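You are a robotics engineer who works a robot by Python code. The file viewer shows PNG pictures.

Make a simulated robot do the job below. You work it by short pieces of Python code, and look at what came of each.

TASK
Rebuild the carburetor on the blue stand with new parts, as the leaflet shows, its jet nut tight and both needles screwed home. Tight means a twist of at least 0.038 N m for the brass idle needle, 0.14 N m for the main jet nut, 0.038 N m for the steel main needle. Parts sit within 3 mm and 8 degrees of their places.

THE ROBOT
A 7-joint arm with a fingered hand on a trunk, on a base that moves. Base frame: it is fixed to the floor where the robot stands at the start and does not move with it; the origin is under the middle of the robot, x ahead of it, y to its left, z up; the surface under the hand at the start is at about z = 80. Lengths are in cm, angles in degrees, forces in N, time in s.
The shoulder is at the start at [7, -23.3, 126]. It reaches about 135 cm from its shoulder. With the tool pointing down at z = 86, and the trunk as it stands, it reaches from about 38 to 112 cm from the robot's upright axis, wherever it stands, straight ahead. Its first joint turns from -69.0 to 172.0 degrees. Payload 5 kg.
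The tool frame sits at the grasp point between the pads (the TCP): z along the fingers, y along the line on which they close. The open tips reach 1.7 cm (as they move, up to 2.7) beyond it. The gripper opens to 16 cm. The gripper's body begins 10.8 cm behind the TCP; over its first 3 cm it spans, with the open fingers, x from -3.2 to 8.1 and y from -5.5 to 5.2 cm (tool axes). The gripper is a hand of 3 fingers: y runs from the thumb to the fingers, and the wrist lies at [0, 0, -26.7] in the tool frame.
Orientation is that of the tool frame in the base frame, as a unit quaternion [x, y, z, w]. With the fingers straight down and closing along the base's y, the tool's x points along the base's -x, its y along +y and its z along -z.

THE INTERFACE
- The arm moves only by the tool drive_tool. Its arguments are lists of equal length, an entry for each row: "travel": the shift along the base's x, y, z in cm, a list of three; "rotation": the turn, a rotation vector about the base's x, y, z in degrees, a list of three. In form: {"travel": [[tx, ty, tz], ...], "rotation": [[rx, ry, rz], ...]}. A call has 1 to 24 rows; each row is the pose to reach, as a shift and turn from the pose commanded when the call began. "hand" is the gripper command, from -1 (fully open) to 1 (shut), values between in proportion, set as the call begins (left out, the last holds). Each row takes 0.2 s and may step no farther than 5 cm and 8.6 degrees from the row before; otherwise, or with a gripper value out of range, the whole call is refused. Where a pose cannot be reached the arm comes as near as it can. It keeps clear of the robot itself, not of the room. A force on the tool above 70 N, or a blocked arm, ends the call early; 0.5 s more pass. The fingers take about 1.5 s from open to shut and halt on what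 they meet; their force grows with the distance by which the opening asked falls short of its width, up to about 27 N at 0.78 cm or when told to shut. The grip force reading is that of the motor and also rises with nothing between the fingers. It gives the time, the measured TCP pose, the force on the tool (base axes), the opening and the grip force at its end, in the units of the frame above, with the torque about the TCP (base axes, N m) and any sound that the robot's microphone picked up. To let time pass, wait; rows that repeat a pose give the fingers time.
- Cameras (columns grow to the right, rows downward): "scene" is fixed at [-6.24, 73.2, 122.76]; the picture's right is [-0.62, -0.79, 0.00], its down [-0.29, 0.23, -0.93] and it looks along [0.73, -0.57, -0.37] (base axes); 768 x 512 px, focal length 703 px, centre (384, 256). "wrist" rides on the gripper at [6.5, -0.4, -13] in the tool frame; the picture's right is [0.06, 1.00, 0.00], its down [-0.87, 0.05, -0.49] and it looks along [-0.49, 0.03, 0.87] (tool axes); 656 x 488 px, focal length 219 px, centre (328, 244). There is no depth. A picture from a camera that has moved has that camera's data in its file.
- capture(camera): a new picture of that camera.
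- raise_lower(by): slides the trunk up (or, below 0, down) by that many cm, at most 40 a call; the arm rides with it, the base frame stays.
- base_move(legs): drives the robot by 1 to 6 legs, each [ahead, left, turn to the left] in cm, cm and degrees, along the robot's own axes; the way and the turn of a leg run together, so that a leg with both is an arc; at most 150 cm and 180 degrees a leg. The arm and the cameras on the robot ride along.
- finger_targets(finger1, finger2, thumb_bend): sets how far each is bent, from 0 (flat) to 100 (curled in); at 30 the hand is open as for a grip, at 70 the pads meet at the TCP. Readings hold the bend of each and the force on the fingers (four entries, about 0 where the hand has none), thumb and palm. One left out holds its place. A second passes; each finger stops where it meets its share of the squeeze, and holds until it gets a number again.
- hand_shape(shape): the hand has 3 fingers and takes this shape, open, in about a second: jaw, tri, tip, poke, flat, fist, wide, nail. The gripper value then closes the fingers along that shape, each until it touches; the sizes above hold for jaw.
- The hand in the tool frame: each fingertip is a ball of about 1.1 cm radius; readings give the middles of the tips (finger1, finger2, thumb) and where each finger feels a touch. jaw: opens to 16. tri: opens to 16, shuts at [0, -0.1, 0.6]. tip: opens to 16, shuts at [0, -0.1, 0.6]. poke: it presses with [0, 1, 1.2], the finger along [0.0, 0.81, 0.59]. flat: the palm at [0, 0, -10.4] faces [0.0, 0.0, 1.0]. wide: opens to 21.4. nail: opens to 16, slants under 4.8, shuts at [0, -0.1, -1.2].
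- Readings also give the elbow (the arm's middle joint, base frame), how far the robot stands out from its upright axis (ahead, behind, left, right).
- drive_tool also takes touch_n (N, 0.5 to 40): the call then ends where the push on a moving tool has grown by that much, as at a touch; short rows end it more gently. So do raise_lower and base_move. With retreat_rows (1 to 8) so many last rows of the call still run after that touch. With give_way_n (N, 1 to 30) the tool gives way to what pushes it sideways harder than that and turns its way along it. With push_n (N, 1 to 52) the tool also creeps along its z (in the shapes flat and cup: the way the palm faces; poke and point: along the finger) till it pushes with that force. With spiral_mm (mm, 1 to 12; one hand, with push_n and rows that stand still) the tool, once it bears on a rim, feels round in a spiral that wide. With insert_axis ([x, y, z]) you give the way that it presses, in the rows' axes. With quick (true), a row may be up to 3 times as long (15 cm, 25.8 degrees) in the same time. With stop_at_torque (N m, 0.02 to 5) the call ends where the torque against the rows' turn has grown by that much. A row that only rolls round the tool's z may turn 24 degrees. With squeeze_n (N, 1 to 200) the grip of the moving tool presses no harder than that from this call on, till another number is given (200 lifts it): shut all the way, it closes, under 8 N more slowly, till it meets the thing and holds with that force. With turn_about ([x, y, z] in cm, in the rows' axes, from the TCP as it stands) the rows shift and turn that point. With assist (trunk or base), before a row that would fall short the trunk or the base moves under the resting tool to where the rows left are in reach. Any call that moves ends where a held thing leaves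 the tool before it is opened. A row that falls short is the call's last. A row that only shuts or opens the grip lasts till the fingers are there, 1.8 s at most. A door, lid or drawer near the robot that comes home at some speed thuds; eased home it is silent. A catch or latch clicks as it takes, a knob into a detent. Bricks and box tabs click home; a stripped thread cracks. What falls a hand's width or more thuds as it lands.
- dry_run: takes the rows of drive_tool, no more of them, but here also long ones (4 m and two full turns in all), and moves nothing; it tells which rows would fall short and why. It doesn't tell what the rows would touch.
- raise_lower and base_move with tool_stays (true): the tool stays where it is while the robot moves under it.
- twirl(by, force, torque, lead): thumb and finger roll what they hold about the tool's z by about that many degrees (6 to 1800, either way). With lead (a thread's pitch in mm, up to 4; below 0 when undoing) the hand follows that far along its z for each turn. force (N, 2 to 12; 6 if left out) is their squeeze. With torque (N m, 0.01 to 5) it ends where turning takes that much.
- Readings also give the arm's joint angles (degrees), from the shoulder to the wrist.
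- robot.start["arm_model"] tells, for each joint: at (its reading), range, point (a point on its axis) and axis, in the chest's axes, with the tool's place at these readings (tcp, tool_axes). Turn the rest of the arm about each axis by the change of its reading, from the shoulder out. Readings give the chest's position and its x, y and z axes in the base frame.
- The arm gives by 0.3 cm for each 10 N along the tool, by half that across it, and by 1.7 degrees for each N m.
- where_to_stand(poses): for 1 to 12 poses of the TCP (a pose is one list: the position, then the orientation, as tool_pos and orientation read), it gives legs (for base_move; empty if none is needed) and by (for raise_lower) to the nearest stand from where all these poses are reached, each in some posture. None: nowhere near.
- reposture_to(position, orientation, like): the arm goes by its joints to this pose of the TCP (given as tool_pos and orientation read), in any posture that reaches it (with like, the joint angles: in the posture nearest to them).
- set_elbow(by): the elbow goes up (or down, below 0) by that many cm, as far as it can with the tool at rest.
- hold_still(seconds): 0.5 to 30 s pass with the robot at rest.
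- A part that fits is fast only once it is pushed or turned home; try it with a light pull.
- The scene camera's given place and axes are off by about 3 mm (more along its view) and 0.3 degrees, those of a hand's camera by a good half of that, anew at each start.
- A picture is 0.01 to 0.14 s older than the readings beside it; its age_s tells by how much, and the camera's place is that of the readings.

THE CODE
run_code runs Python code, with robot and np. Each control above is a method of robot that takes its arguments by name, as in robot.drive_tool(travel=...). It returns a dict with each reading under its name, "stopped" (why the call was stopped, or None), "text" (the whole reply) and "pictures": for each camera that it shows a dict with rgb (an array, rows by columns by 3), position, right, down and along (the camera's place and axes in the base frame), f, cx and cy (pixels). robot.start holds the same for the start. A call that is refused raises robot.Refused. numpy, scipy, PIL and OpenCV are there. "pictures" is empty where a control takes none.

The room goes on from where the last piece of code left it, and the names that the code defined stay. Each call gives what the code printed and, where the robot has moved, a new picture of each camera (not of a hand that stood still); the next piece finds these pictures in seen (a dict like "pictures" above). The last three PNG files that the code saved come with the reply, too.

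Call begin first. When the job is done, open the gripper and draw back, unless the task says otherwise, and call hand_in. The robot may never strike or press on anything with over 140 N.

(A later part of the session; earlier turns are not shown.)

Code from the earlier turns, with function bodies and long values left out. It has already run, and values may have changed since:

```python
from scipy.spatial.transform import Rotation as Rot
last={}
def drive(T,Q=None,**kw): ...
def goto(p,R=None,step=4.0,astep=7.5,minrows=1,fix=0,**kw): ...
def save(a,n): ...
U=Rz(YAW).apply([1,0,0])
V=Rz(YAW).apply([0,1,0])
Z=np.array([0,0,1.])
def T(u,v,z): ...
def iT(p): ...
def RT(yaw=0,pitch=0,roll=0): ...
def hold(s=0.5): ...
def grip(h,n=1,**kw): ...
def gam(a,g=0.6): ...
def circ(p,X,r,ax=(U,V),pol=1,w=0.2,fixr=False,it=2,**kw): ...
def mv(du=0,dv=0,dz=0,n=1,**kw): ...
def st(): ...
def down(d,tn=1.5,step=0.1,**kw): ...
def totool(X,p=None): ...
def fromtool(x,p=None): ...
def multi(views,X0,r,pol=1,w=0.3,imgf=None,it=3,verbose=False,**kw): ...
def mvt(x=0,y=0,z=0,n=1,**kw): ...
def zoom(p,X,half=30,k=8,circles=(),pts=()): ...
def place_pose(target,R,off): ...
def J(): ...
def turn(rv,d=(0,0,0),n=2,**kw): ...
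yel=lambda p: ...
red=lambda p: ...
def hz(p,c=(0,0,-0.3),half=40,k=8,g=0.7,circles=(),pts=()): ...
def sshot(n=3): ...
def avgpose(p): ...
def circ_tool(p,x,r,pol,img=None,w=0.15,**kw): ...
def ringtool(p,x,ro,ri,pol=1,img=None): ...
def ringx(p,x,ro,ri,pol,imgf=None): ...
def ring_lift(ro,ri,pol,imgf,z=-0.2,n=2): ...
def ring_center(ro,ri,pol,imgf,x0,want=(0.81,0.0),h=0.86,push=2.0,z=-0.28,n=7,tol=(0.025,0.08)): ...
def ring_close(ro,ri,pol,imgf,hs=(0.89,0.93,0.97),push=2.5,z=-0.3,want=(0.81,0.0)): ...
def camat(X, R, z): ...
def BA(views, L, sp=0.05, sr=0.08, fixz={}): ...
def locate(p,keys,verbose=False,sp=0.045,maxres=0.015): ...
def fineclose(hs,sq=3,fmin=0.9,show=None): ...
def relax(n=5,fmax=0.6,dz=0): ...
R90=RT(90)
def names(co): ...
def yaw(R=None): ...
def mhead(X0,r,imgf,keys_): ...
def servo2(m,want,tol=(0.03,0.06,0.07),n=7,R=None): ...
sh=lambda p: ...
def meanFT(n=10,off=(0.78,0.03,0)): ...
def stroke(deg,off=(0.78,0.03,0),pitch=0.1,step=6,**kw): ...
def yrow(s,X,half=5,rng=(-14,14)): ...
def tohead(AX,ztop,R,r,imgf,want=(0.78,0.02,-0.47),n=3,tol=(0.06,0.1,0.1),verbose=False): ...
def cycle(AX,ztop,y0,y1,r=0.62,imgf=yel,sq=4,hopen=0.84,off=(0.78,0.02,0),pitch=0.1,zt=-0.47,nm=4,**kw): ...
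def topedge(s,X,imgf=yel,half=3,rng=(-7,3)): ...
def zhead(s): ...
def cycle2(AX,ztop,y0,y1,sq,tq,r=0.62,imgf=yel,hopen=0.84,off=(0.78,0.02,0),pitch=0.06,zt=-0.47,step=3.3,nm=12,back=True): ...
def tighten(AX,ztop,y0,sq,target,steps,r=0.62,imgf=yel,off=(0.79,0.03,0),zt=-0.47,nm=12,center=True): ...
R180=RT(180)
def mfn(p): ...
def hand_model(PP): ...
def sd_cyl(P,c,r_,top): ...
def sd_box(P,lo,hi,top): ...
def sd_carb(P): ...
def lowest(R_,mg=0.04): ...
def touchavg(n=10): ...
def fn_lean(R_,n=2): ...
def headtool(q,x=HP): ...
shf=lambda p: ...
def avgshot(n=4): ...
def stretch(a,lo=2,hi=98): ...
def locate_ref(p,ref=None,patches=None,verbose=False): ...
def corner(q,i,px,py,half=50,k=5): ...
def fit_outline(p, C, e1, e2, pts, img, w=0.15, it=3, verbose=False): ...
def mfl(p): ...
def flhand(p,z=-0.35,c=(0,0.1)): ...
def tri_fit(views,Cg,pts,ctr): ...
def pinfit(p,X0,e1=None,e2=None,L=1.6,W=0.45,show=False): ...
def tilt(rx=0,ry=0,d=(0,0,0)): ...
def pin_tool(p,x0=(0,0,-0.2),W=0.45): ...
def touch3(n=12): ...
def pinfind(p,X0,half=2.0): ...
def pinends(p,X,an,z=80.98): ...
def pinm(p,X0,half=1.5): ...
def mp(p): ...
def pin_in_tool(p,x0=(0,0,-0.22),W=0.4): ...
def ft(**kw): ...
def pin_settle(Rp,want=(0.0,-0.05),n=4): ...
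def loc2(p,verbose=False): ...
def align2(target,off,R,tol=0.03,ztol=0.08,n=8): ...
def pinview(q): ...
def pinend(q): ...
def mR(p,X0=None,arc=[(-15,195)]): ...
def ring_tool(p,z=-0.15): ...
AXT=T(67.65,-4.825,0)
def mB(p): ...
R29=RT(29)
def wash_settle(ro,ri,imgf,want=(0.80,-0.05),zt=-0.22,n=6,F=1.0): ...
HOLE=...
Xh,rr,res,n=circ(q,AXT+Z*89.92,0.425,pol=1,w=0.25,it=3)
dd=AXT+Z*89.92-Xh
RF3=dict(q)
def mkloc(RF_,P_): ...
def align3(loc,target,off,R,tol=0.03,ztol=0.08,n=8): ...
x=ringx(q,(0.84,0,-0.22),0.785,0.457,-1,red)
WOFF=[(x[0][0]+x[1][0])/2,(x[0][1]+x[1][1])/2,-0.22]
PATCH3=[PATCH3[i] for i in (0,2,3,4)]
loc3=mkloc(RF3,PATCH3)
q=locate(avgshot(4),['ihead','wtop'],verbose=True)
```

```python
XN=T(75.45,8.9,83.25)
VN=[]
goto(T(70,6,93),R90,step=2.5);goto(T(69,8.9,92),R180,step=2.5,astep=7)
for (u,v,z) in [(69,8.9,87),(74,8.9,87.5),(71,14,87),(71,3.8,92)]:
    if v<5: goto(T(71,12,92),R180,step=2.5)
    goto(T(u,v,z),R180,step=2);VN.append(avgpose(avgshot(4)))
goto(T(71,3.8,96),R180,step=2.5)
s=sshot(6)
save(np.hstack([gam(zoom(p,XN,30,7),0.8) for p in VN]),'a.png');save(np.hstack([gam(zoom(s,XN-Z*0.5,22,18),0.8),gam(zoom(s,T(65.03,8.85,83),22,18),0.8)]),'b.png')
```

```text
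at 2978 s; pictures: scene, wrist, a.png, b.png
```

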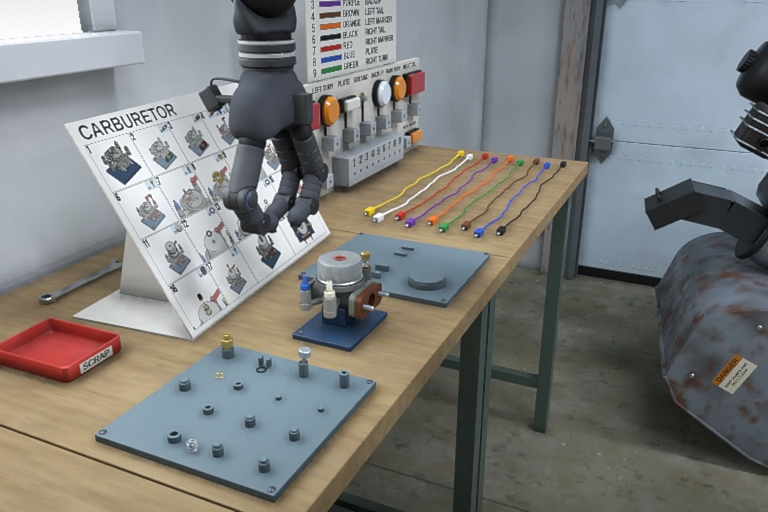

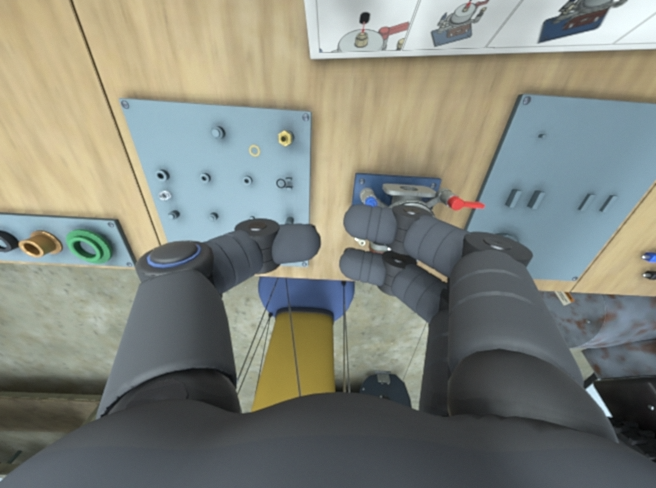

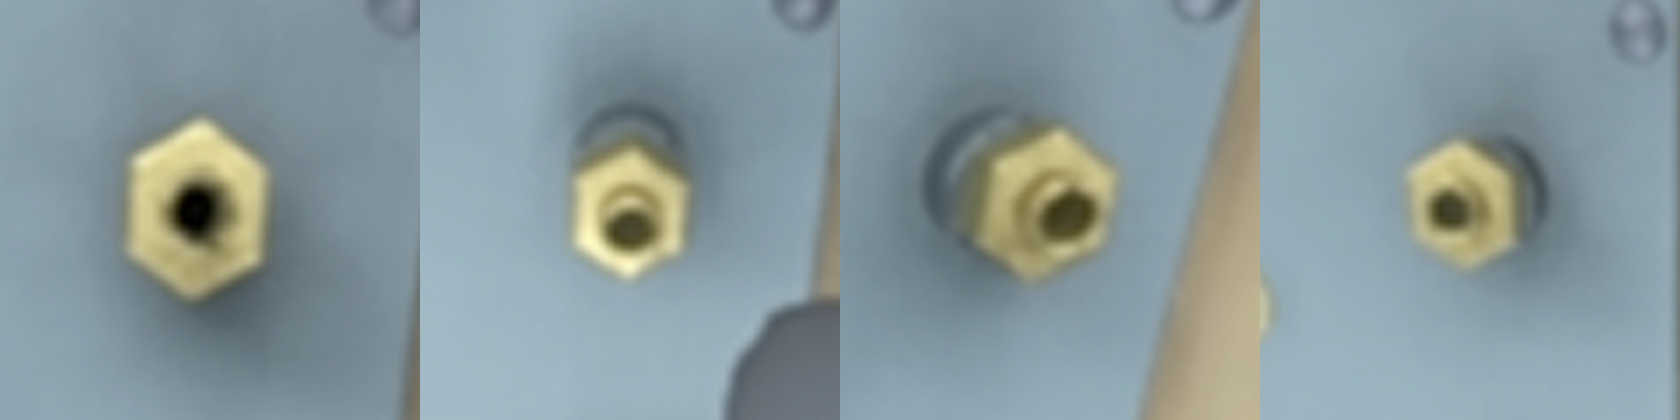

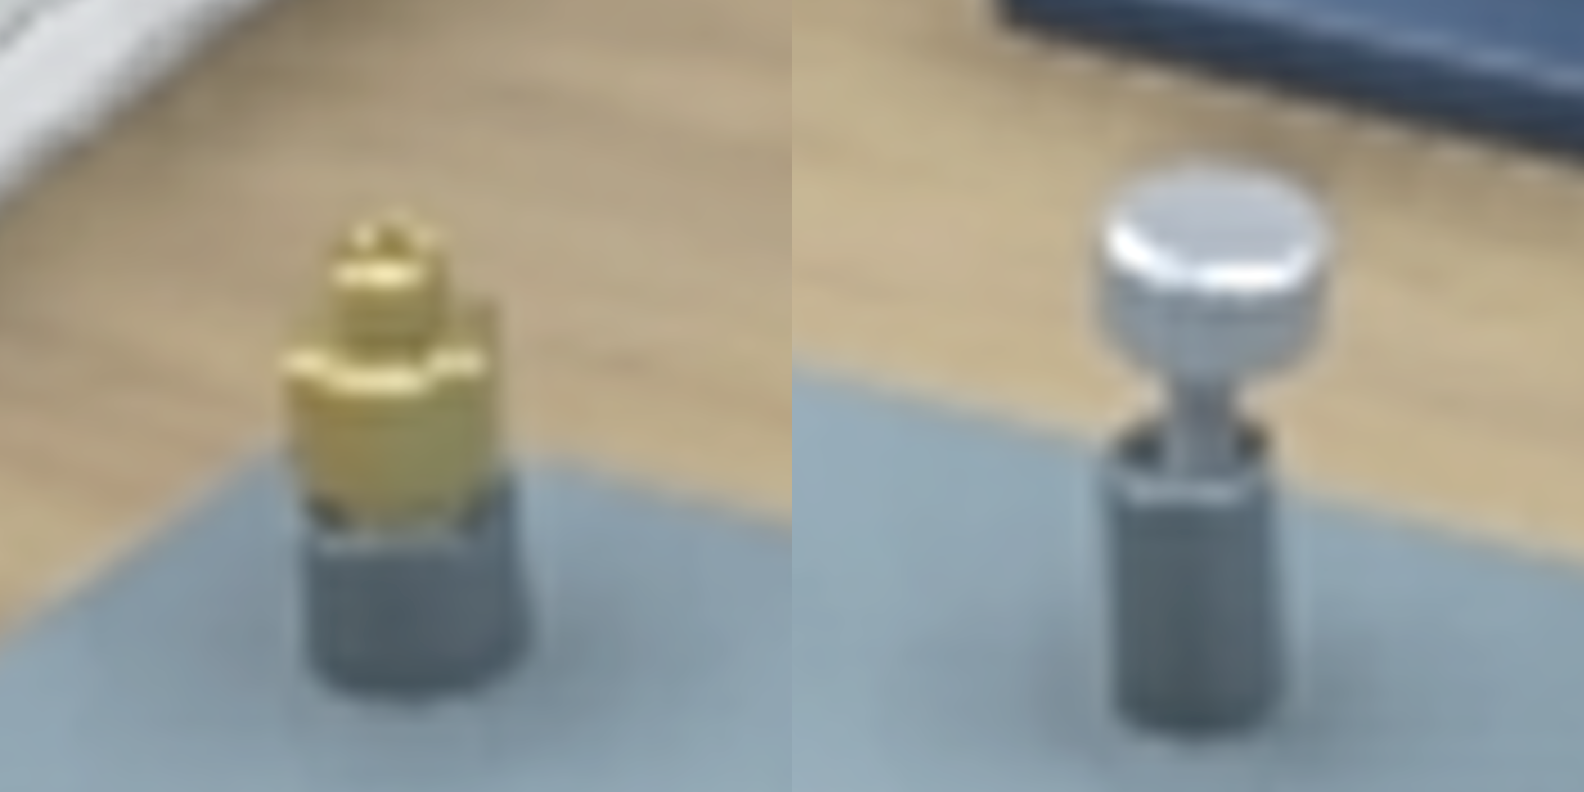

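```python
def hexpts(af=1.2,sides=range(6),m=7,frac=0.7):
    P=[]
    for k in sides:
        a=np.radians(90+60*k);n=np.array([np.cos(a),np.sin(a)]);t=np.array([-n[1],n[0]])
        for s_ in np.linspace(-1,1,m)*frac*af/np.sqrt(3)/2: P.append([*(n*af/2+t*s_),*n])
    return P
C,ph,rms,n,dw=fit_outline(VN[0],XN,U,V,hexpts(),yel(VN[0]),w=0.2);print(iT(C),ph,rms,n,dw)
Xs,rs=multi(VN,T(75.45,8.9,83.9),0.24,pol=1,w=0.2)
for z in (83.1,83.25,83.4):
    out=[]
    for p,sd in zip(VN,[range(6),(0,1,2,3),(2,3,4),(5,0,1)]):
        C,ph,rms,n,dw=fit_outline(p,T(75.45,8.9,z),U,V,hexpts(sides=sd),yel(p),w=0.2);out.append((iT(C)[:2].round(2).tolist(),round(ph,1),round(dw,2)))
    print(z,out)
cs=[(T(75.45,8.9,z),r_) for z,r_ in ((80.88,0.65),(81.9,0.65),(82.1,0.69),(83.25,0.69),(83.9,0.35))]
save(gam(zoom(s,XN-Z*0.7,24,18,circles=cs),0.8),'a.png')
```

```text
[75.43  9.02 83.25] 0.9499347575992442 0.006513996355695328 42 0.05878993789768939
[75.48  8.95 84.19] r 0.249 n 4 res px 1.6
83.1 [([75.43, 9.02], np.float64(0.3), np.float64(0.06)), ([75.33, 8.89], np.float64(1.8), np.float64(0.04)), ([75.45, 8.82], np.float64(1.4), np.float64(0.02)), ([75.47, 9.03], np.float64(1.4), np.float64(0.07))]
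83.25 [([75.43, 9.02], np.float64(0.9), np.float64(0.06)), ([75.37, 8.89], np.float64(2.0), np.float64(0.04)), ([75.47, 8.88], np.float64(1.3), np.float64(0.02)), ([75.48, 9.0], np.float64(1.3), np.float64(0.06))]
83.4 [([75.43, 9.02], np.float64(0.5), np.float64(0.05)), ([75.42, 8.9], np.float64(1.8), np.float64(0.03)), ([75.48, 8.93], np.float64(0.9), np.float64(0.02)), ([75.5, 8.96], np.float64(1.5), np.float64(0.06))]
at 2978 s; pictures: a.png
```

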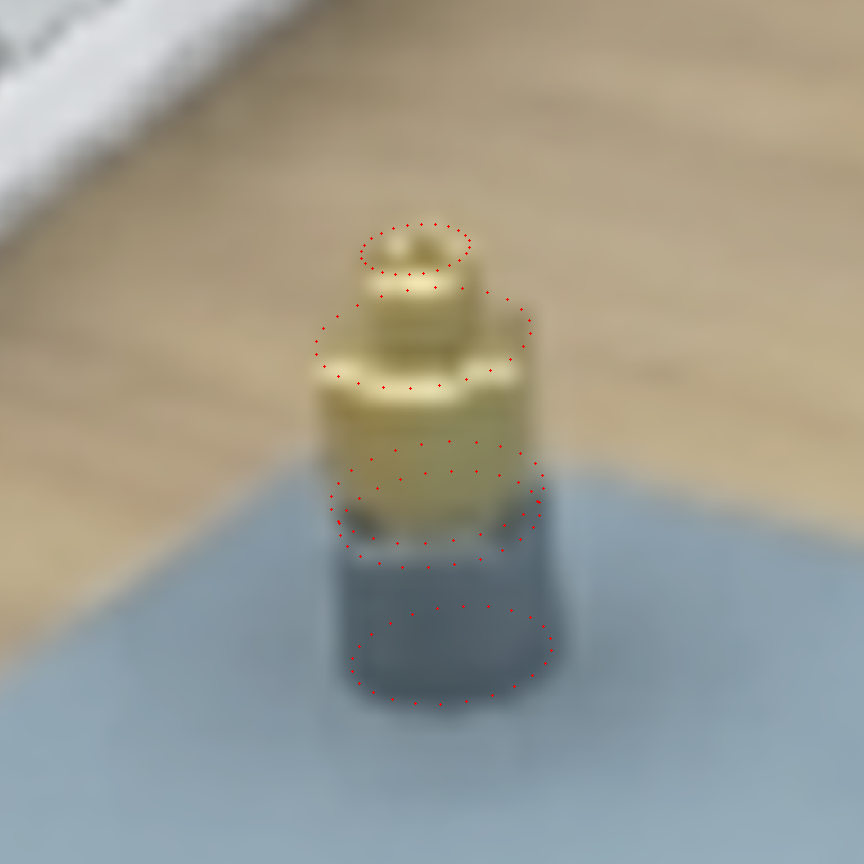

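```python
XN=T(75.45,8.93,83.27)
def hexfit(p,X0,ph0=0,sides=(0,1,2,3),af=1.27,e=None):
    e1,e2=(U,V) if e is None else e
    c,s_=np.cos(np.radians(ph0)),np.sin(np.radians(ph0))
    C,ph,rms,n,dw=fit_outline(p,X0,c*e1+s_*e2,-s_*e1+c*e2,hexpts(af,sides),yel(p),w=0.18);return C,ph0+ph,rms,n,dw
def mN(p):
    q=avgpose(p);C,ph,rms,n,dw=hexfit(q,XN);Xs,r_,res,m_=circ(q,C+Z*0.65,0.25,pol=1,w=0.15,it=3)
    print('   hex',iT(C).round(2),round(ph,1),round(rms,3),n,round(dw,2),'bore',iT(Xs-C).round(2),round(r_,2));return C,q
grip(0.78,n=3,squeeze_n=4)
goto(T(74.66,8.9,96),R180,step=2.5);goto(T(74.66,8.9,85.5),R180,step=1.5)
q,e=servo2(mN,[0.795,-0.04,1.3],tol=(0.06,0.06,0.15),n=4,R=R180)
q,e=servo2(mN,[0.795,-0.04,-0.57],tol=(0.035,0.05,0.06),n=7,R=R180);st()
s=sshot(4)
save(np.hstack([hz(q,(0.8,0,-0.57),30,10,circles=[((0.795,-0.04,-0.57),0.635)]),gam(zoom(s,XN,30,10),0.7)]),'a.png')
```

```text
hex [75.42  8.94 83.27] 0.8 0.006 28 0.01 bore [0.04 0.01 0.65] 0.26
  e [-0.03  0.1   0.8 ]
   hex [75.35  8.89 83.27] 1.6 0.003 28 0.02 bore [ 0.03 -0.    0.65] 0.26
  e [-0.02  0.01  0.05]
   hex [75.35  8.89 83.27] 0.9 0.006 28 0.02 bore [0.03 0.01 0.65] 0.26
  e [-0.02  0.01  1.92]
   hex [75.43  8.88 83.27] -0.4 0.002 28 0.01 bore [0.04 0.02 0.65] 0.25
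  e [ 0.07 -0.06  0.02]
   hex [75.34  8.97 83.27] -0.2 0.002 28 0.01 bore [0.04 0.01 0.65] 0.26
  e [-0.09  0.04  0.03]
   hex [75.36  8.97 83.27] 0.2 0.002 28 0.02 bore [0.03 0.02 0.65] 0.26
  e [-0.09  0.04  0.03]
   hex [75.39  8.84 83.27] -0.1 0.006 28 0.01 bore [0.04 0.02 0.65] 0.25
  e [ 0.11  0.04 -0.09]
   hex [75.4   8.97 83.27] -1.8 0.006 28 0.02 bore [0.03 0.02 0.65] 0.25
  e [ 0.03 -0.04 -0.05]
at [74.63  8.85 82.64] F [ 0.11 -0.1   0.06] T [-0.    0.01 -0.03] gap 1.64 ff [0.0, 0.0, 0.0, 0.0, 0.0, 0.0] tips [[1.57, 1.87, -1.24], [-1.52, 1.96, -1.06], [-0.01, -1.98, -1.33]]
at 2990 s; pictures: scene, wrist, a.png
```

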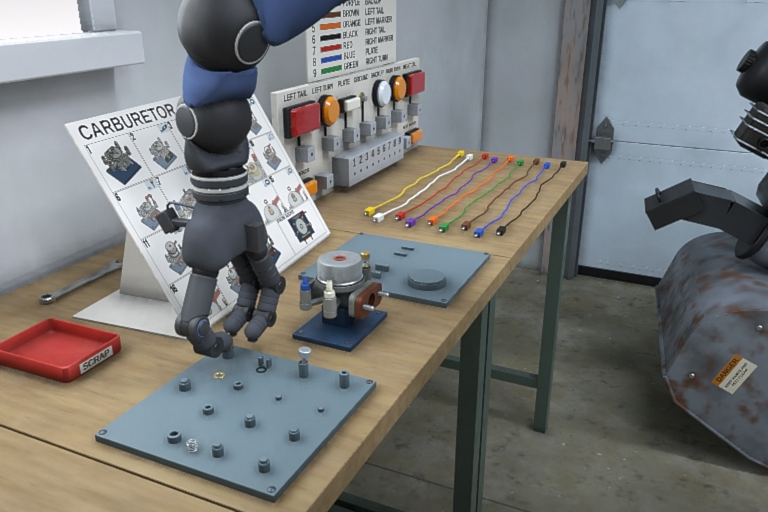

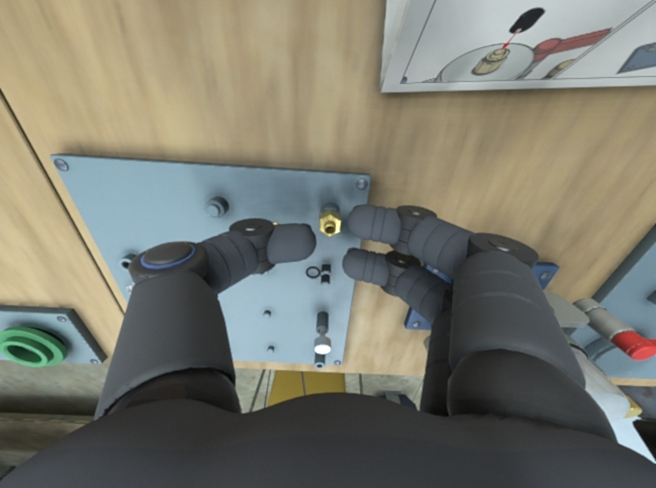

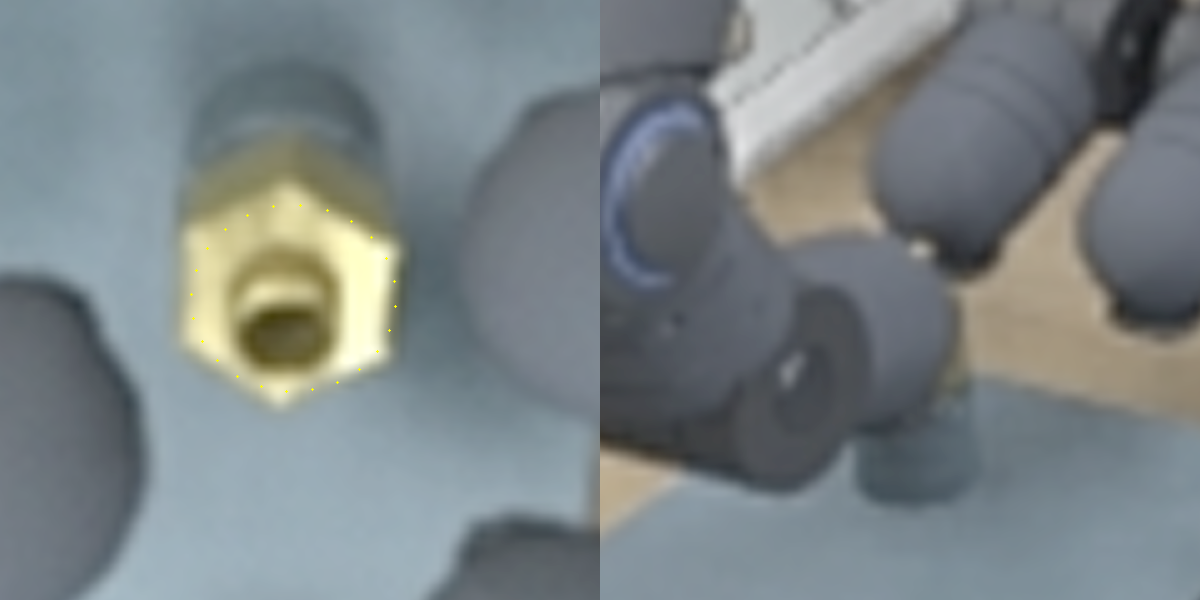

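```python
def nut_tool(p,z=-0.6,ph0=0):
    M=p['tool'][1].as_matrix()
    C,ph,rms,n,dw=hexfit(p,fromtool((0.8,-0.04,z),p),ph0,sides=(1,2),e=(M[:,0],-M[:,1]))
    b=circ_tool(p,(0.8,-0.04,z-0.58),0.25,1,w=0.2)
    return totool(C,p).round(3),round(ph,1),round(rms,3),b[0].round(3),b[1]
ims=fineclose([0.86,0.9,0.915,0.93,0.94],sq=5,fmin=1.0,show=lambda p:hz(p,(0.8,0,-0.57),24,7))
grip(1.0,n=3,squeeze_n=6);hold(1.5);p=avgshot(2);st();ims.append(hz(p,(0.8,0,-0.57),24,7));print(nut_tool(p));touchavg(6)
save(np.hstack(ims),'a.png')
```

```text
0.86 at [74.64  8.86 82.64] F [ 0.39 -0.09  0.22] T [ 0.01  0.02 -0.02] gap 1.13 ff [0.1, 0.0, 0.0, 0.0, 0.0, 0.0] tips [[1.44, 1.55, -1.13], [-1.5, 1.66, -1.04], [-0.05, -1.8, -1.34]] 
0.9 at [74.63  8.85 82.64] F [ 0.15  0.05 -0.41] T [ 0.01 -0.    0.03] gap 0.82 ff [0.0, 0.0, 0.1, 0.0, 0.0, 0.1] tips [[1.54, 1.41, -1.21], [-1.51, 1.49, -1.2], [0.02, -1.6, -1.28]] 
0.915 at [74.64  8.86 82.64] F [-0.54 -0.22 -0.05] T [-0.03 -0.03 -0.04] gap 0.75 ff [0.1, 0.0, 0.0, 0.0, 0.2, 0.0] tips [[1.54, 1.41, -1.21], [-1.51, 1.49, -1.2], [0.01, -1.57, -1.33]] 
0.93 at [74.64  8.86 82.66] F [-0.38  0.02  0.51] T [-0.   -0.01  0.  ] gap 0.62 ff [1.0, 0.0, 0.1, 0.1, 1.1, 0.0] tips [[1.54, 1.41, -1.21], [-1.52, 1.29, -1.2], [0.01, -1.57, -1.33]] {'touch': [[1.25, 0.6, -0.53], None, [0.59, -0.66, -0.28]]}
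0.94 at [74.64  8.86 82.65] F [0.27 0.29 0.45] T [0.04 0.   0.05] gap 0.56 ff [2.2, 0.0, 0.0, 0.0, 2.4, 0.0] tips [[1.54, 1.41, -1.21], [-1.52, 1.29, -1.2], [0.01, -1.57, -1.33]] {'touch': [[1.19, 0.56, -0.56], None, [0.6, -0.72, -0.28]]}
at [74.64  8.87 82.67] F [-0.14  0.71  1.13] T [ 0.04 -0.    0.  ] gap 0.26 ff [4.3, 0.0, 0.0, 0.0, 4.9, 0.0] tips [[1.53, 1.43, -1.08], [-1.4, 0.8, -1.27], [0.02, -1.45, -1.3]] {'touch': [[1.18, 0.51, -0.39], None, [0.69, -0.57, -0.33]]}
(array([ 0.83,  0.03, -0.6 ]), np.float64(0.1), np.float64(0.004), array([ 0.83, -0.01, -1.18]), np.float64(0.247))
touch [[1.097, 0.597, -0.405], [0.673, -0.597, -0.21]] mid [0.885, 0.0, -0.308] dist 1.281 [4.3, 0.0, 0.1, 0.0, 4.8, 0.0]
at 3003 s; pictures: scene, wrist
```

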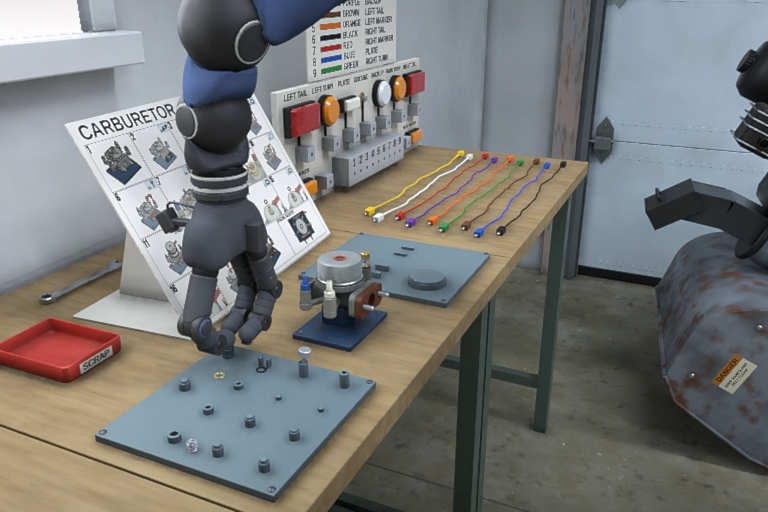

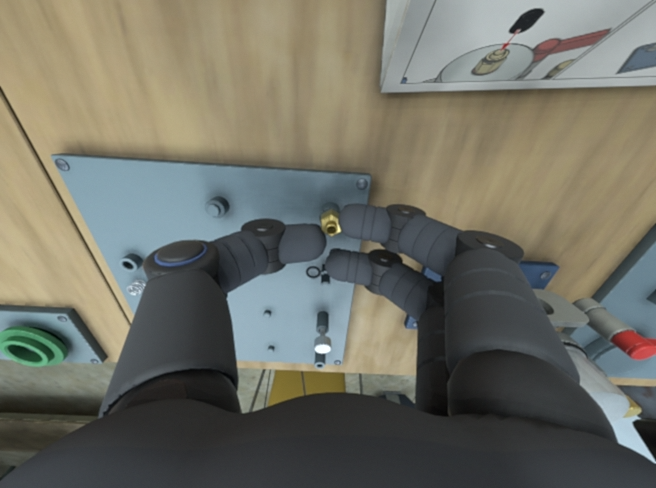

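```python
ims=[]
for k in range(2):
    r=drive([Z*0.08*(i+1) for i in range(6)]);hold(1);p=avgshot(2);print(r['stopped'],nut_tool(p));st();ims.append(hz(p,(0.8,0,-0.57),24,10))
touchavg(8);p=avgshot(2);print(nut_tool(p));ims.append(hz(p,(0.8,0,-0.57),24,10))
save(np.hstack(ims),'a.png')
```

```text
None (array([ 0.87,  0.02, -0.6 ]), np.float64(6.5), np.float64(0.009), array([ 0.9 ,  0.05, -1.18]), np.float64(0.259))
at [74.58  8.98 83.2 ] F [ 0.05 -0.03 -0.14] T [-0.02  0.02  0.  ] gap 0.23 ff [4.3, 0.1, 0.0, 0.0, 4.1, 0.0] tips [[1.53, 1.43, -1.08], [-1.4, 0.8, -1.27], [0.02, -1.45, -1.3]] {'touch': [[0.95, 0.67, -0.3], None, [0.69, -0.57, -0.19]]}
None (array([ 0.87,  0.03, -0.6 ]), np.float64(5.3), np.float64(0.006), array([ 0.88,  0.04, -1.18]), np.float64(0.251))
at [74.61  8.8  83.66] F [-0.03  0.25  0.05] T [-0.01  0.    0.  ] gap 0.23 ff [4.3, 0.0, 0.0, 0.0, 4.3, 0.0] tips [[1.53, 1.43, -1.08], [-1.4, 0.8, -1.27], [0.02, -1.45, -1.3]] {'touch': [[0.94, 0.71, -0.29], None, [0.68, -0.55, -0.16]]}
touch [[1.01, 0.65, -0.296], [0.726, -0.625, -0.196]] mid [0.868, 0.013, -0.246] dist 1.31 [4.7, 0.0, 0.0, 0.0, 5.0, 0.0]
(array([ 0.87,  0.  , -0.6 ]), np.float64(7.0), np.float64(0.009), array([ 0.88,  0.03, -1.18]), np.float64(0.251))
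at 3014 s; pictures: scene, wrist, a.png
```

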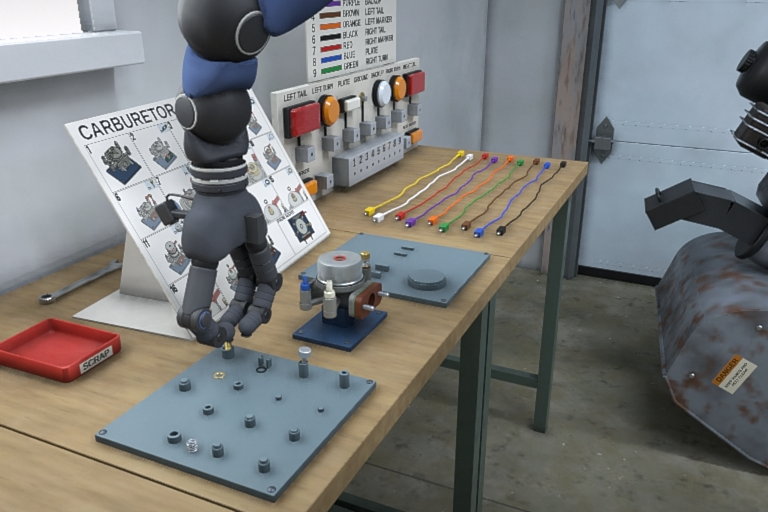

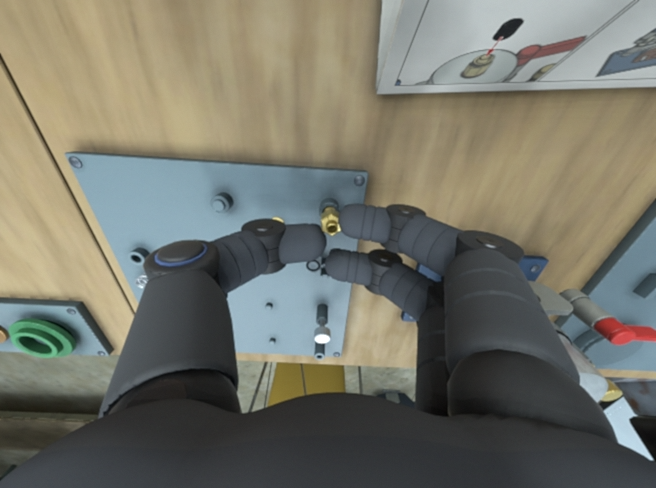

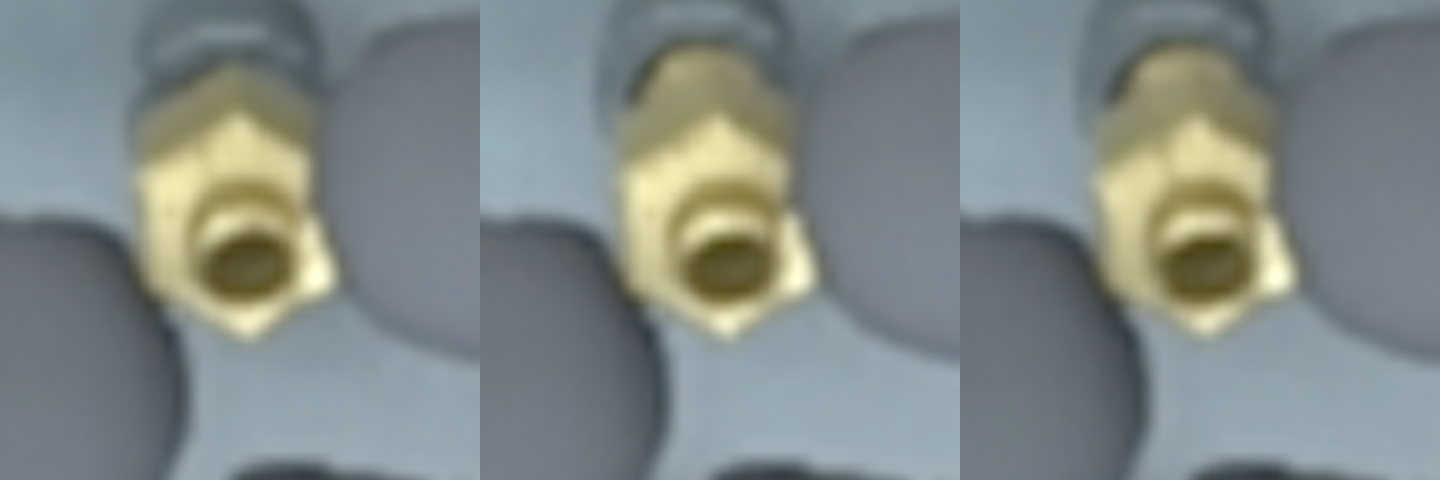

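```python
r=drive([Z*0.15*(i+1) for i in range(12)]);hold(0.5);st()
goto(T(68,16,88),R180,step=1.0);st()
SS=[];WW=[]
for yw in (235,125):
    goto(T(68,16,88),RT(yw),step=1.0,astep=3);s=sshot(8);SS.append(s);w=avgshot(4);WW.append(w);print(yw,nut_tool(w));st()
def axis_pts(s,zs=(-1.2,-0.6,0.3,1.0,1.7),x=0.86,y=0.0): return [fromtool((x,y,z),s) for z in zs]
save(np.hstack([gam(zoom(s,fromtool((0.85,0,0.3),s),24,16,pts=axis_pts(s)),0.7) for s in SS]),'a.png')
save(np.hstack([hz(w,(0.85,0,0),22,16,circles=[((0.86,0,1.7),0.4)]) for w in WW]),'b.png')
```

```text
at [74.64  8.78 85.37] F [-0.2  -0.17 -0.09] T [0.01 0.   0.  ] gap 0.23 ff [4.8, 0.0, 0.0, 0.0, 4.6, 0.0] tips [[1.53, 1.43, -1.08], [-1.4, 0.8, -1.27], [0.02, -1.45, -1.3]] {'touch': [[0.98, 0.59, -0.25], None, [0.72, -0.52, -0.2]]}
at [68.05 16.11 88.06] F [-0.13  0.4  -0.8 ] T [-0.02 -0.04 -0.03] gap 0.23 ff [4.8, 0.1, 0.0, 0.0, 4.6, 0.1] tips [[1.53, 1.43, -1.08], [-1.4, 0.8, -1.27], [0.02, -1.45, -1.3]] {'touch': [[1.01, 0.52, -0.26], None, [0.62, -0.67, -0.19]]}
235 (array([ 0.92,  0.02, -0.6 ]), np.float64(2.6), np.float64(0.009), array([ 0.92,  0.02, -1.18]), np.float64(0.251))
at [67.96 15.81 87.96] F [-0.22  0.   -0.05] T [ 0.    0.   -0.01] gap 0.23 ff [4.7, 0.1, 0.0, 0.1, 4.6, 0.0] tips [[1.53, 1.43, -1.08], [-1.4, 0.8, -1.27], [0.02, -1.45, -1.3]] {'touch': [[0.96, 0.65, -0.24], None, [0.68, -0.6, -0.19]]}
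125 (array([ 0.91, -0.  , -0.6 ]), np.float64(9.1), np.float64(0.011), array([ 0.92,  0.01, -1.18]), np.float64(0.252))
at [67.98 15.88 88.14] F [ 0.29 -0.23  0.04] T [-0.02  0.   -0.01] gap 0.23 ff [4.6, 0.1, 0.0, 0.1, 4.6, 0.0] tips [[1.53, 1.43, -1.08], [-1.4, 0.8, -1.27], [0.02, -1.45, -1.3]] {'touch': [[1.04, 0.65, -0.2], None, [0.67, -0.57, -0.22]]}
at 3034 s; pictures: scene, wrist, a.png, b.png
```

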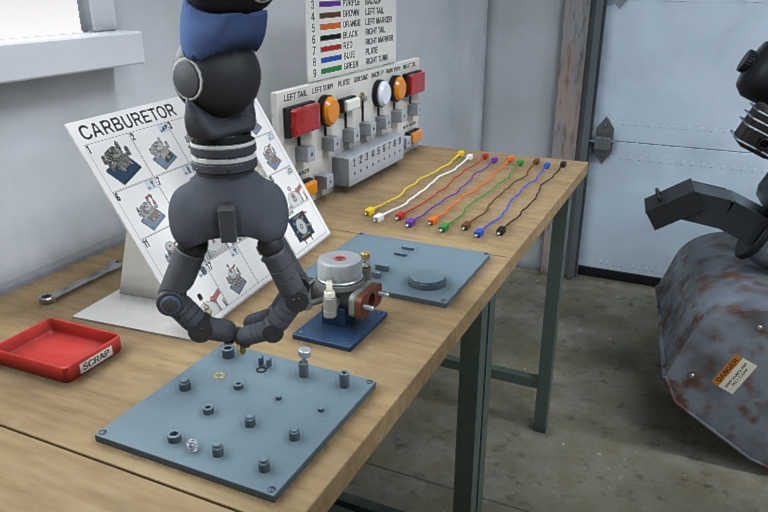

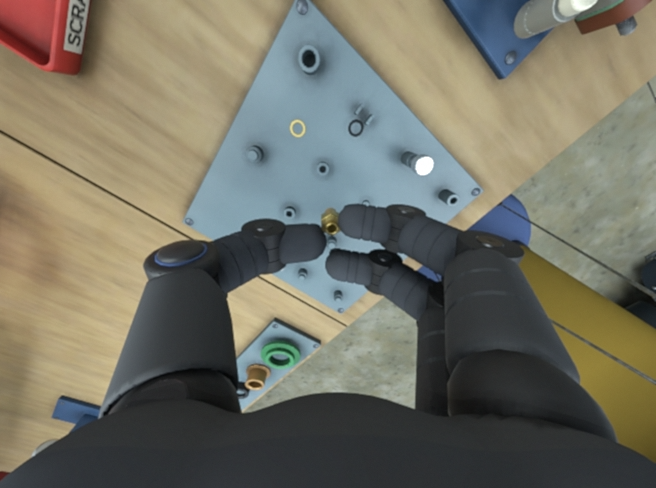

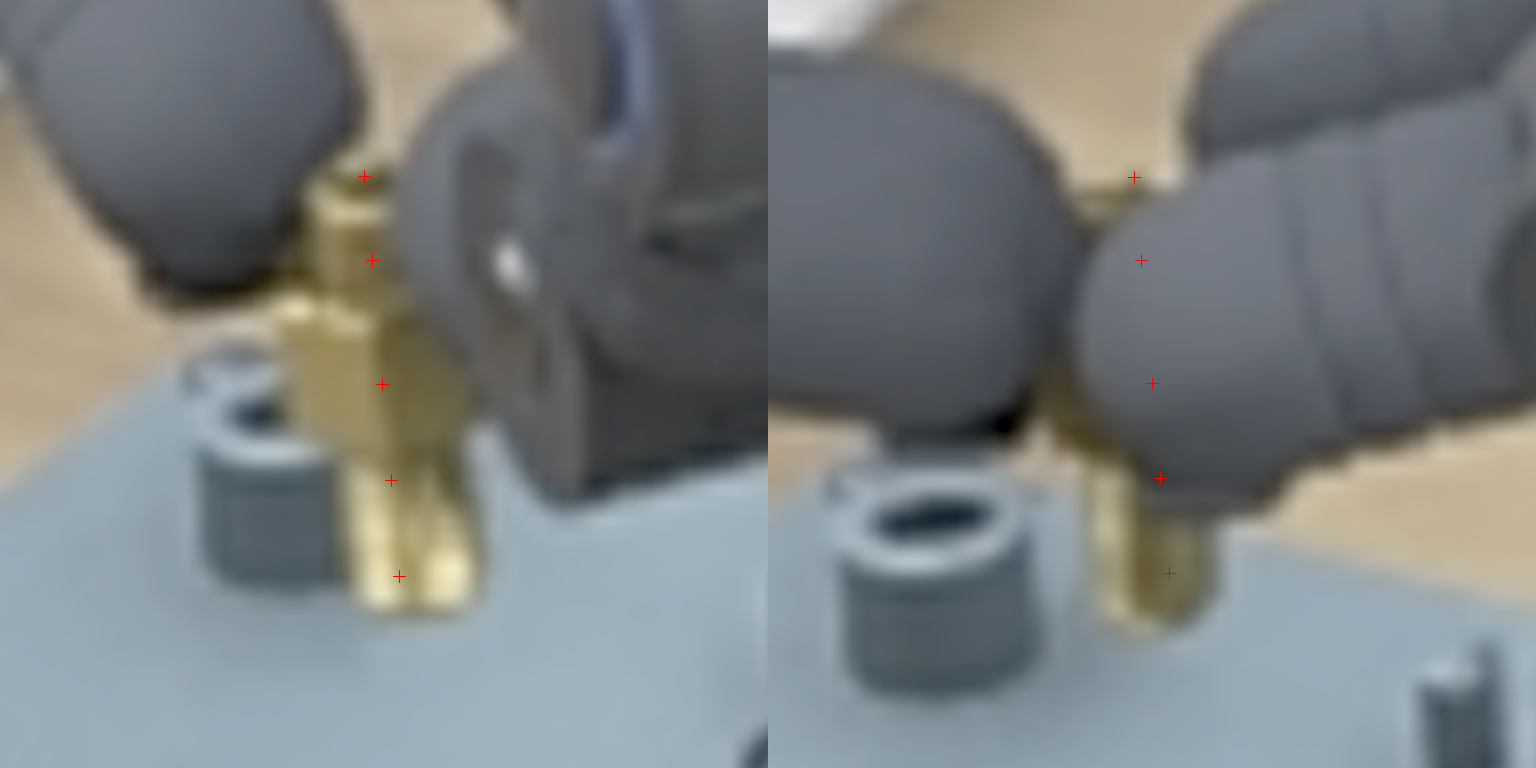

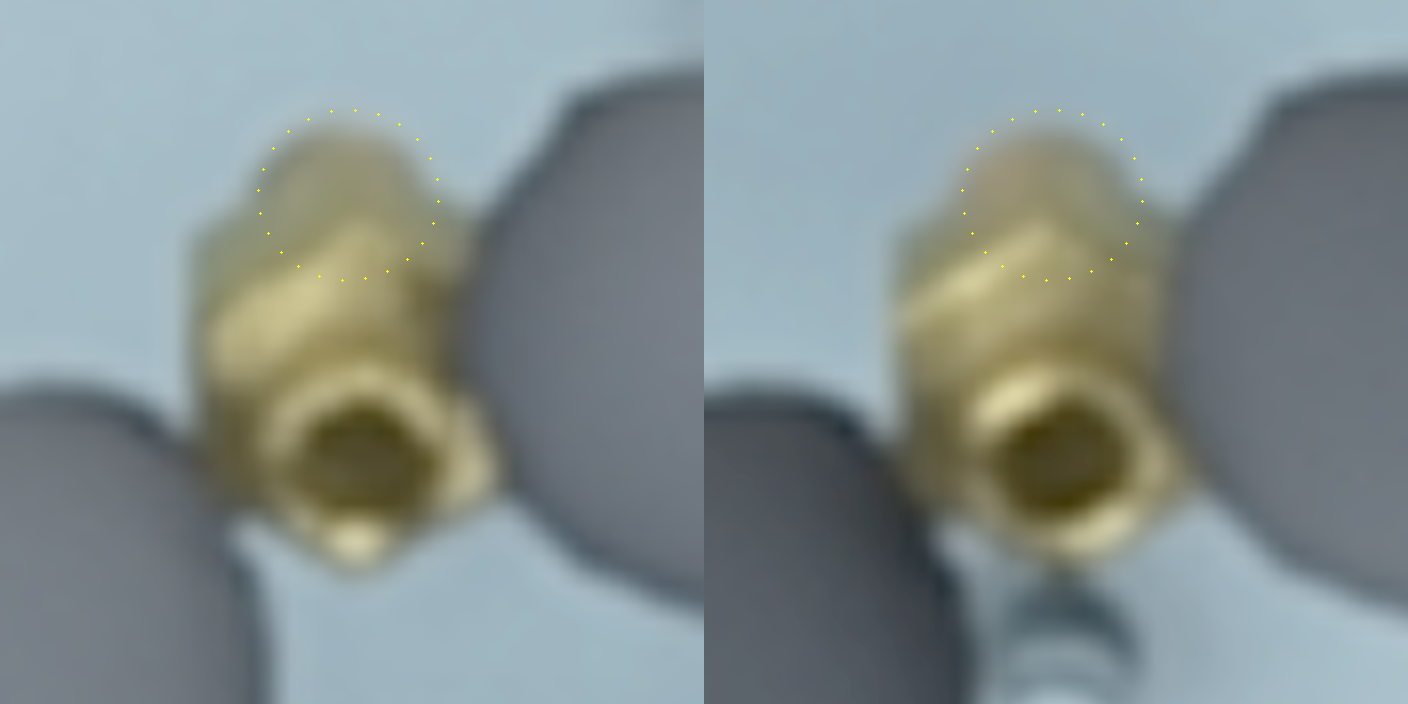

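```python
def RTa(yw,a):
    a=np.array(a,float);a/=np.linalg.norm(a);ax=np.cross(a,[0,0,1]);n=np.linalg.norm(ax)
    return RT(yw)*Rot.from_rotvec(ax/n*np.arcsin(n))
NTIP=[0.78,-0.07,1.75];NAX=[-0.048,-0.031,1]
Rn=RTa(230,NAX);print(Rn.apply(np.array(NAX)/np.linalg.norm(NAX)))
goto(T(68,16,93.5),RT(180),step=1.0,astep=3);goto(T(68,10,93.5),Rn,step=1.0,astep=3)
WAS=AXT+T(-0.04,0.015,90.15)
goto(place_pose(AXT+Z*91.2,Rn,NTIP),Rn,step=1.0);st();J()
def mW(p,span=110,verbose=True):
    q=avgpose(p);d=iT(q['position']-WAS);a=np.degrees(np.arctan2(d[1],d[0]))
    X,r,res,n=circ(q,WAS,0.77,pol=-1,w=0.22,it=3,img=red(q),arc=[(a-span,a+span)],n=90,fixr=True)
    if verbose: print('   washer',iT(X-WAS).round(3),round(res,3),n)
    dd=WAS-X;q['position']=q['position']+dd;q['tool']=(q['tool'][0]+dd,q['tool'][1]);q['nlm']=n;q['res']=res;return q
def nut_tip(p):
    M=p['tool'][1].as_matrix()
    X,rr,res,n=circ(p,fromtool(NTIP,p),0.37,(M[:,0],M[:,1]),pol=-1,w=0.15,it=3,img=yel(p),arc=[(-75,75)],n=90,fixr=True)
    return totool(X,p).round(3),round(res,3)
q=mW(avgshot(4));print(iT(fromtool(NTIP,q)-AXT),nut_tool(q),nut_tip(q));s=sshot(6)
save(np.hstack([hz(q,(0.85,0,1.2),30,12,g=0.9,circles=[(NTIP,0.37)]),gam(zoom(s,AXT+Z*91.5,30,12,pts=[AXT+Z*z for z in (90.15,91.2,92.5,94.1)]),0.8)]),'a.png')
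```

```text
[ 0.  0. -1.]
at [67.04 -5.5  92.86] F [-0.31  0.72 -0.1 ] T [-0.03 -0.01  0.  ] gap 0.23 ff [4.6, 0.0, 0.0, 0.1, 4.5, 0.1] tips [[1.53, 1.43, -1.08], [-1.4, 0.8, -1.27], [0.02, -1.45, -1.3]] {'touch': [[0.89, 0.61, -0.22], None, [0.76, -0.57, -0.24]]}
J [121.2, 30.9, -129.2, 109.7, -59.2, 14.9, -155.6] chest z 123.67 elbow [ 42.7  -37.75 147.54] at [67.04 -5.5  92.86] None
   washer [0.03 0.07 0.  ] 0.02 55
[-0.15 -0.14 91.09] (array([ 0.94,  0.02, -0.6 ]), np.float64(3.7), np.float64(0.009), array([ 0.94,  0.01, -1.18]), np.float64(0.258)) (array([0.83, 0.  , 1.75]), np.float64(0.008))
at 3047 s; pictures: scene, wrist, a.png
```

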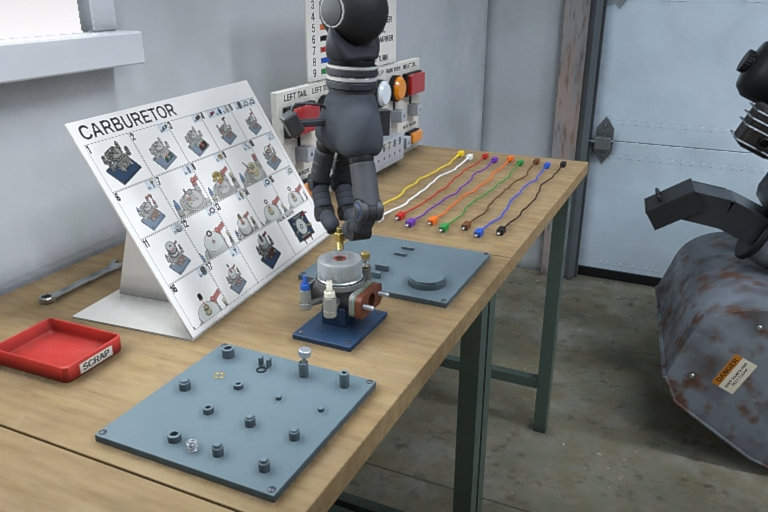

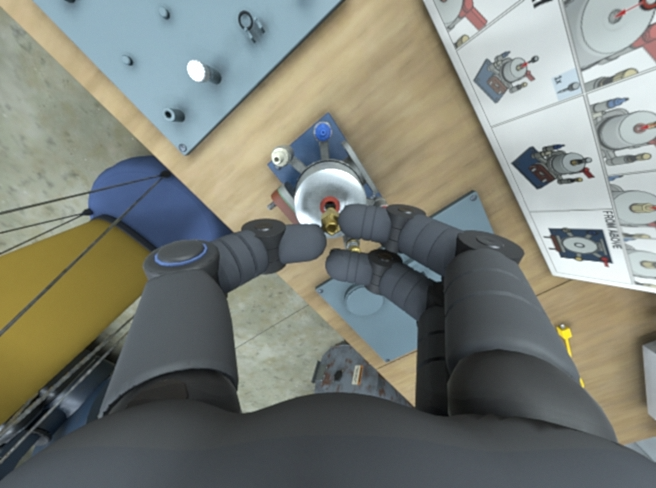

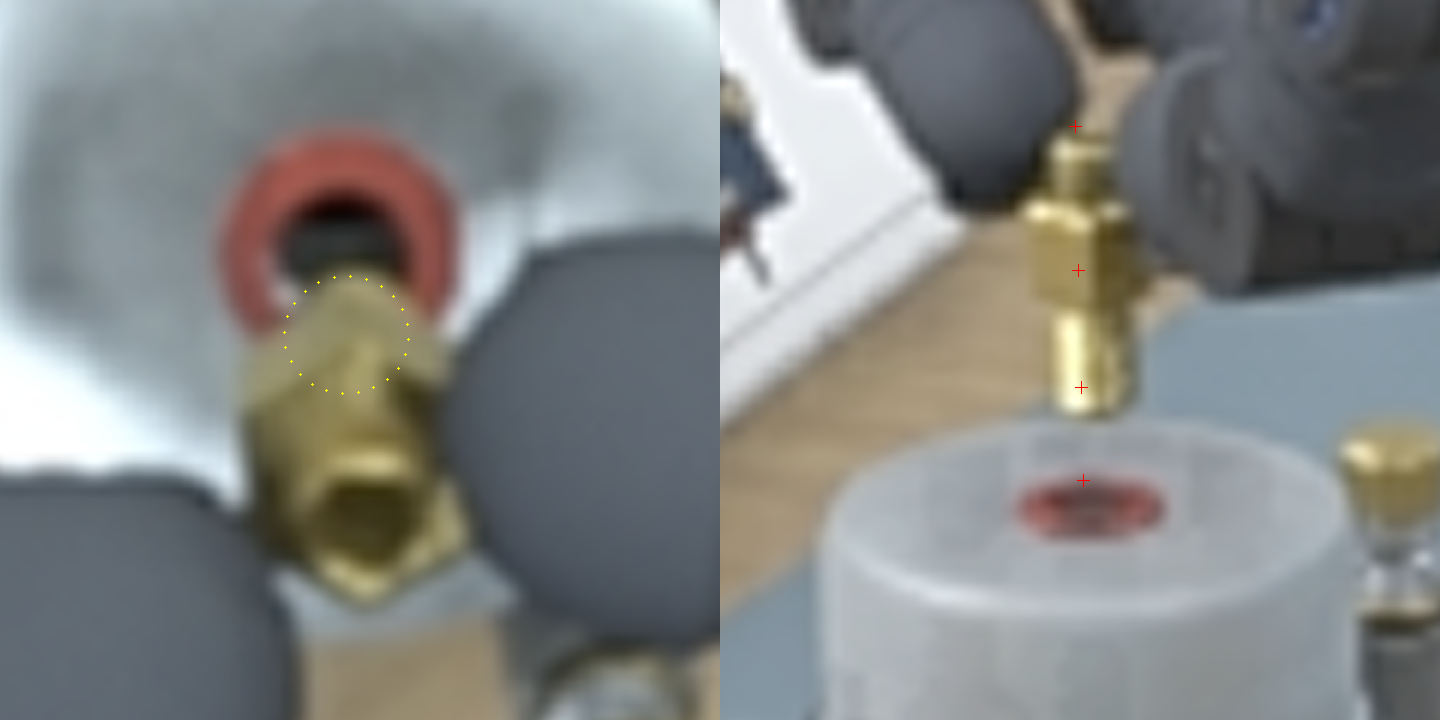

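```python
NTIP=[0.81,-0.035,1.75];WAS=AXT+T(-0.04,0.015,90.12)
locW=lambda p:mW(p,100,False)
q,d=align3(locW,AXT+T(-0.015,0.005,90.42),NTIP,Rn,tol=0.03,ztol=0.08,n=8)
q=mW(avgshot(4));print(iT(fromtool(NTIP,q)-AXT),nut_tool(q),nut_tip(q));s=sshot(8)
save(np.hstack([hz(q,(0.85,0,1.2),24,15,g=0.9,circles=[(NTIP,0.37)]),gam(zoom(s,AXT+Z*90.8,20,18),0.8)]),'a.png')
```

```text
err [0.085, 0.08, -0.674] 50 0.01 yaw 230.1 [4.6, 0.0, 0.0, 0.1, 4.5, 0.0]
  err [-0.037, 0.011, -0.046] 50 0.01 yaw 230.2 [4.6, 0.0, 0.1, 0.0, 4.5, 0.1]
  err [-0.047, 0.008, -0.046] 50 0.01 yaw 230.2 [4.6, 0.0, 0.0, 0.0, 4.5, 0.0]
  err [0.052, -0.009, -0.009] 50 0.01 yaw 230.2 [4.6, 0.0, 0.1, 0.0, 4.5, 0.1]
  err [0.011, 0.022, 0.143] 50 0.01 yaw 230.2 [4.5, 0.0, 0.1, 0.0, 4.5, 0.1]
  err [-0.032, -0.045, 0.008] 50 0.01 yaw 230.2 [4.7, 0.0, 0.0, 0.0, 4.5, 0.1]
  err [0.006, -0.006, -0.062] 50 0.01 yaw 230.2 [4.6, 0.0, 0.0, 0.0, 4.5, 0.0]
   washer [0.05 0.07 0.  ] 0.012 55
[-0.02  0.01 90.48] (array([ 0.95,  0.04, -0.6 ]), np.float64(3.3), np.float64(0.008), array([ 0.84,  0.  , -1.18]), np.float64(0.348)) (array([0.79, 0.01, 1.75]), np.float64(0.014))
at 3054 s; pictures: scene, wrist, a.png
```

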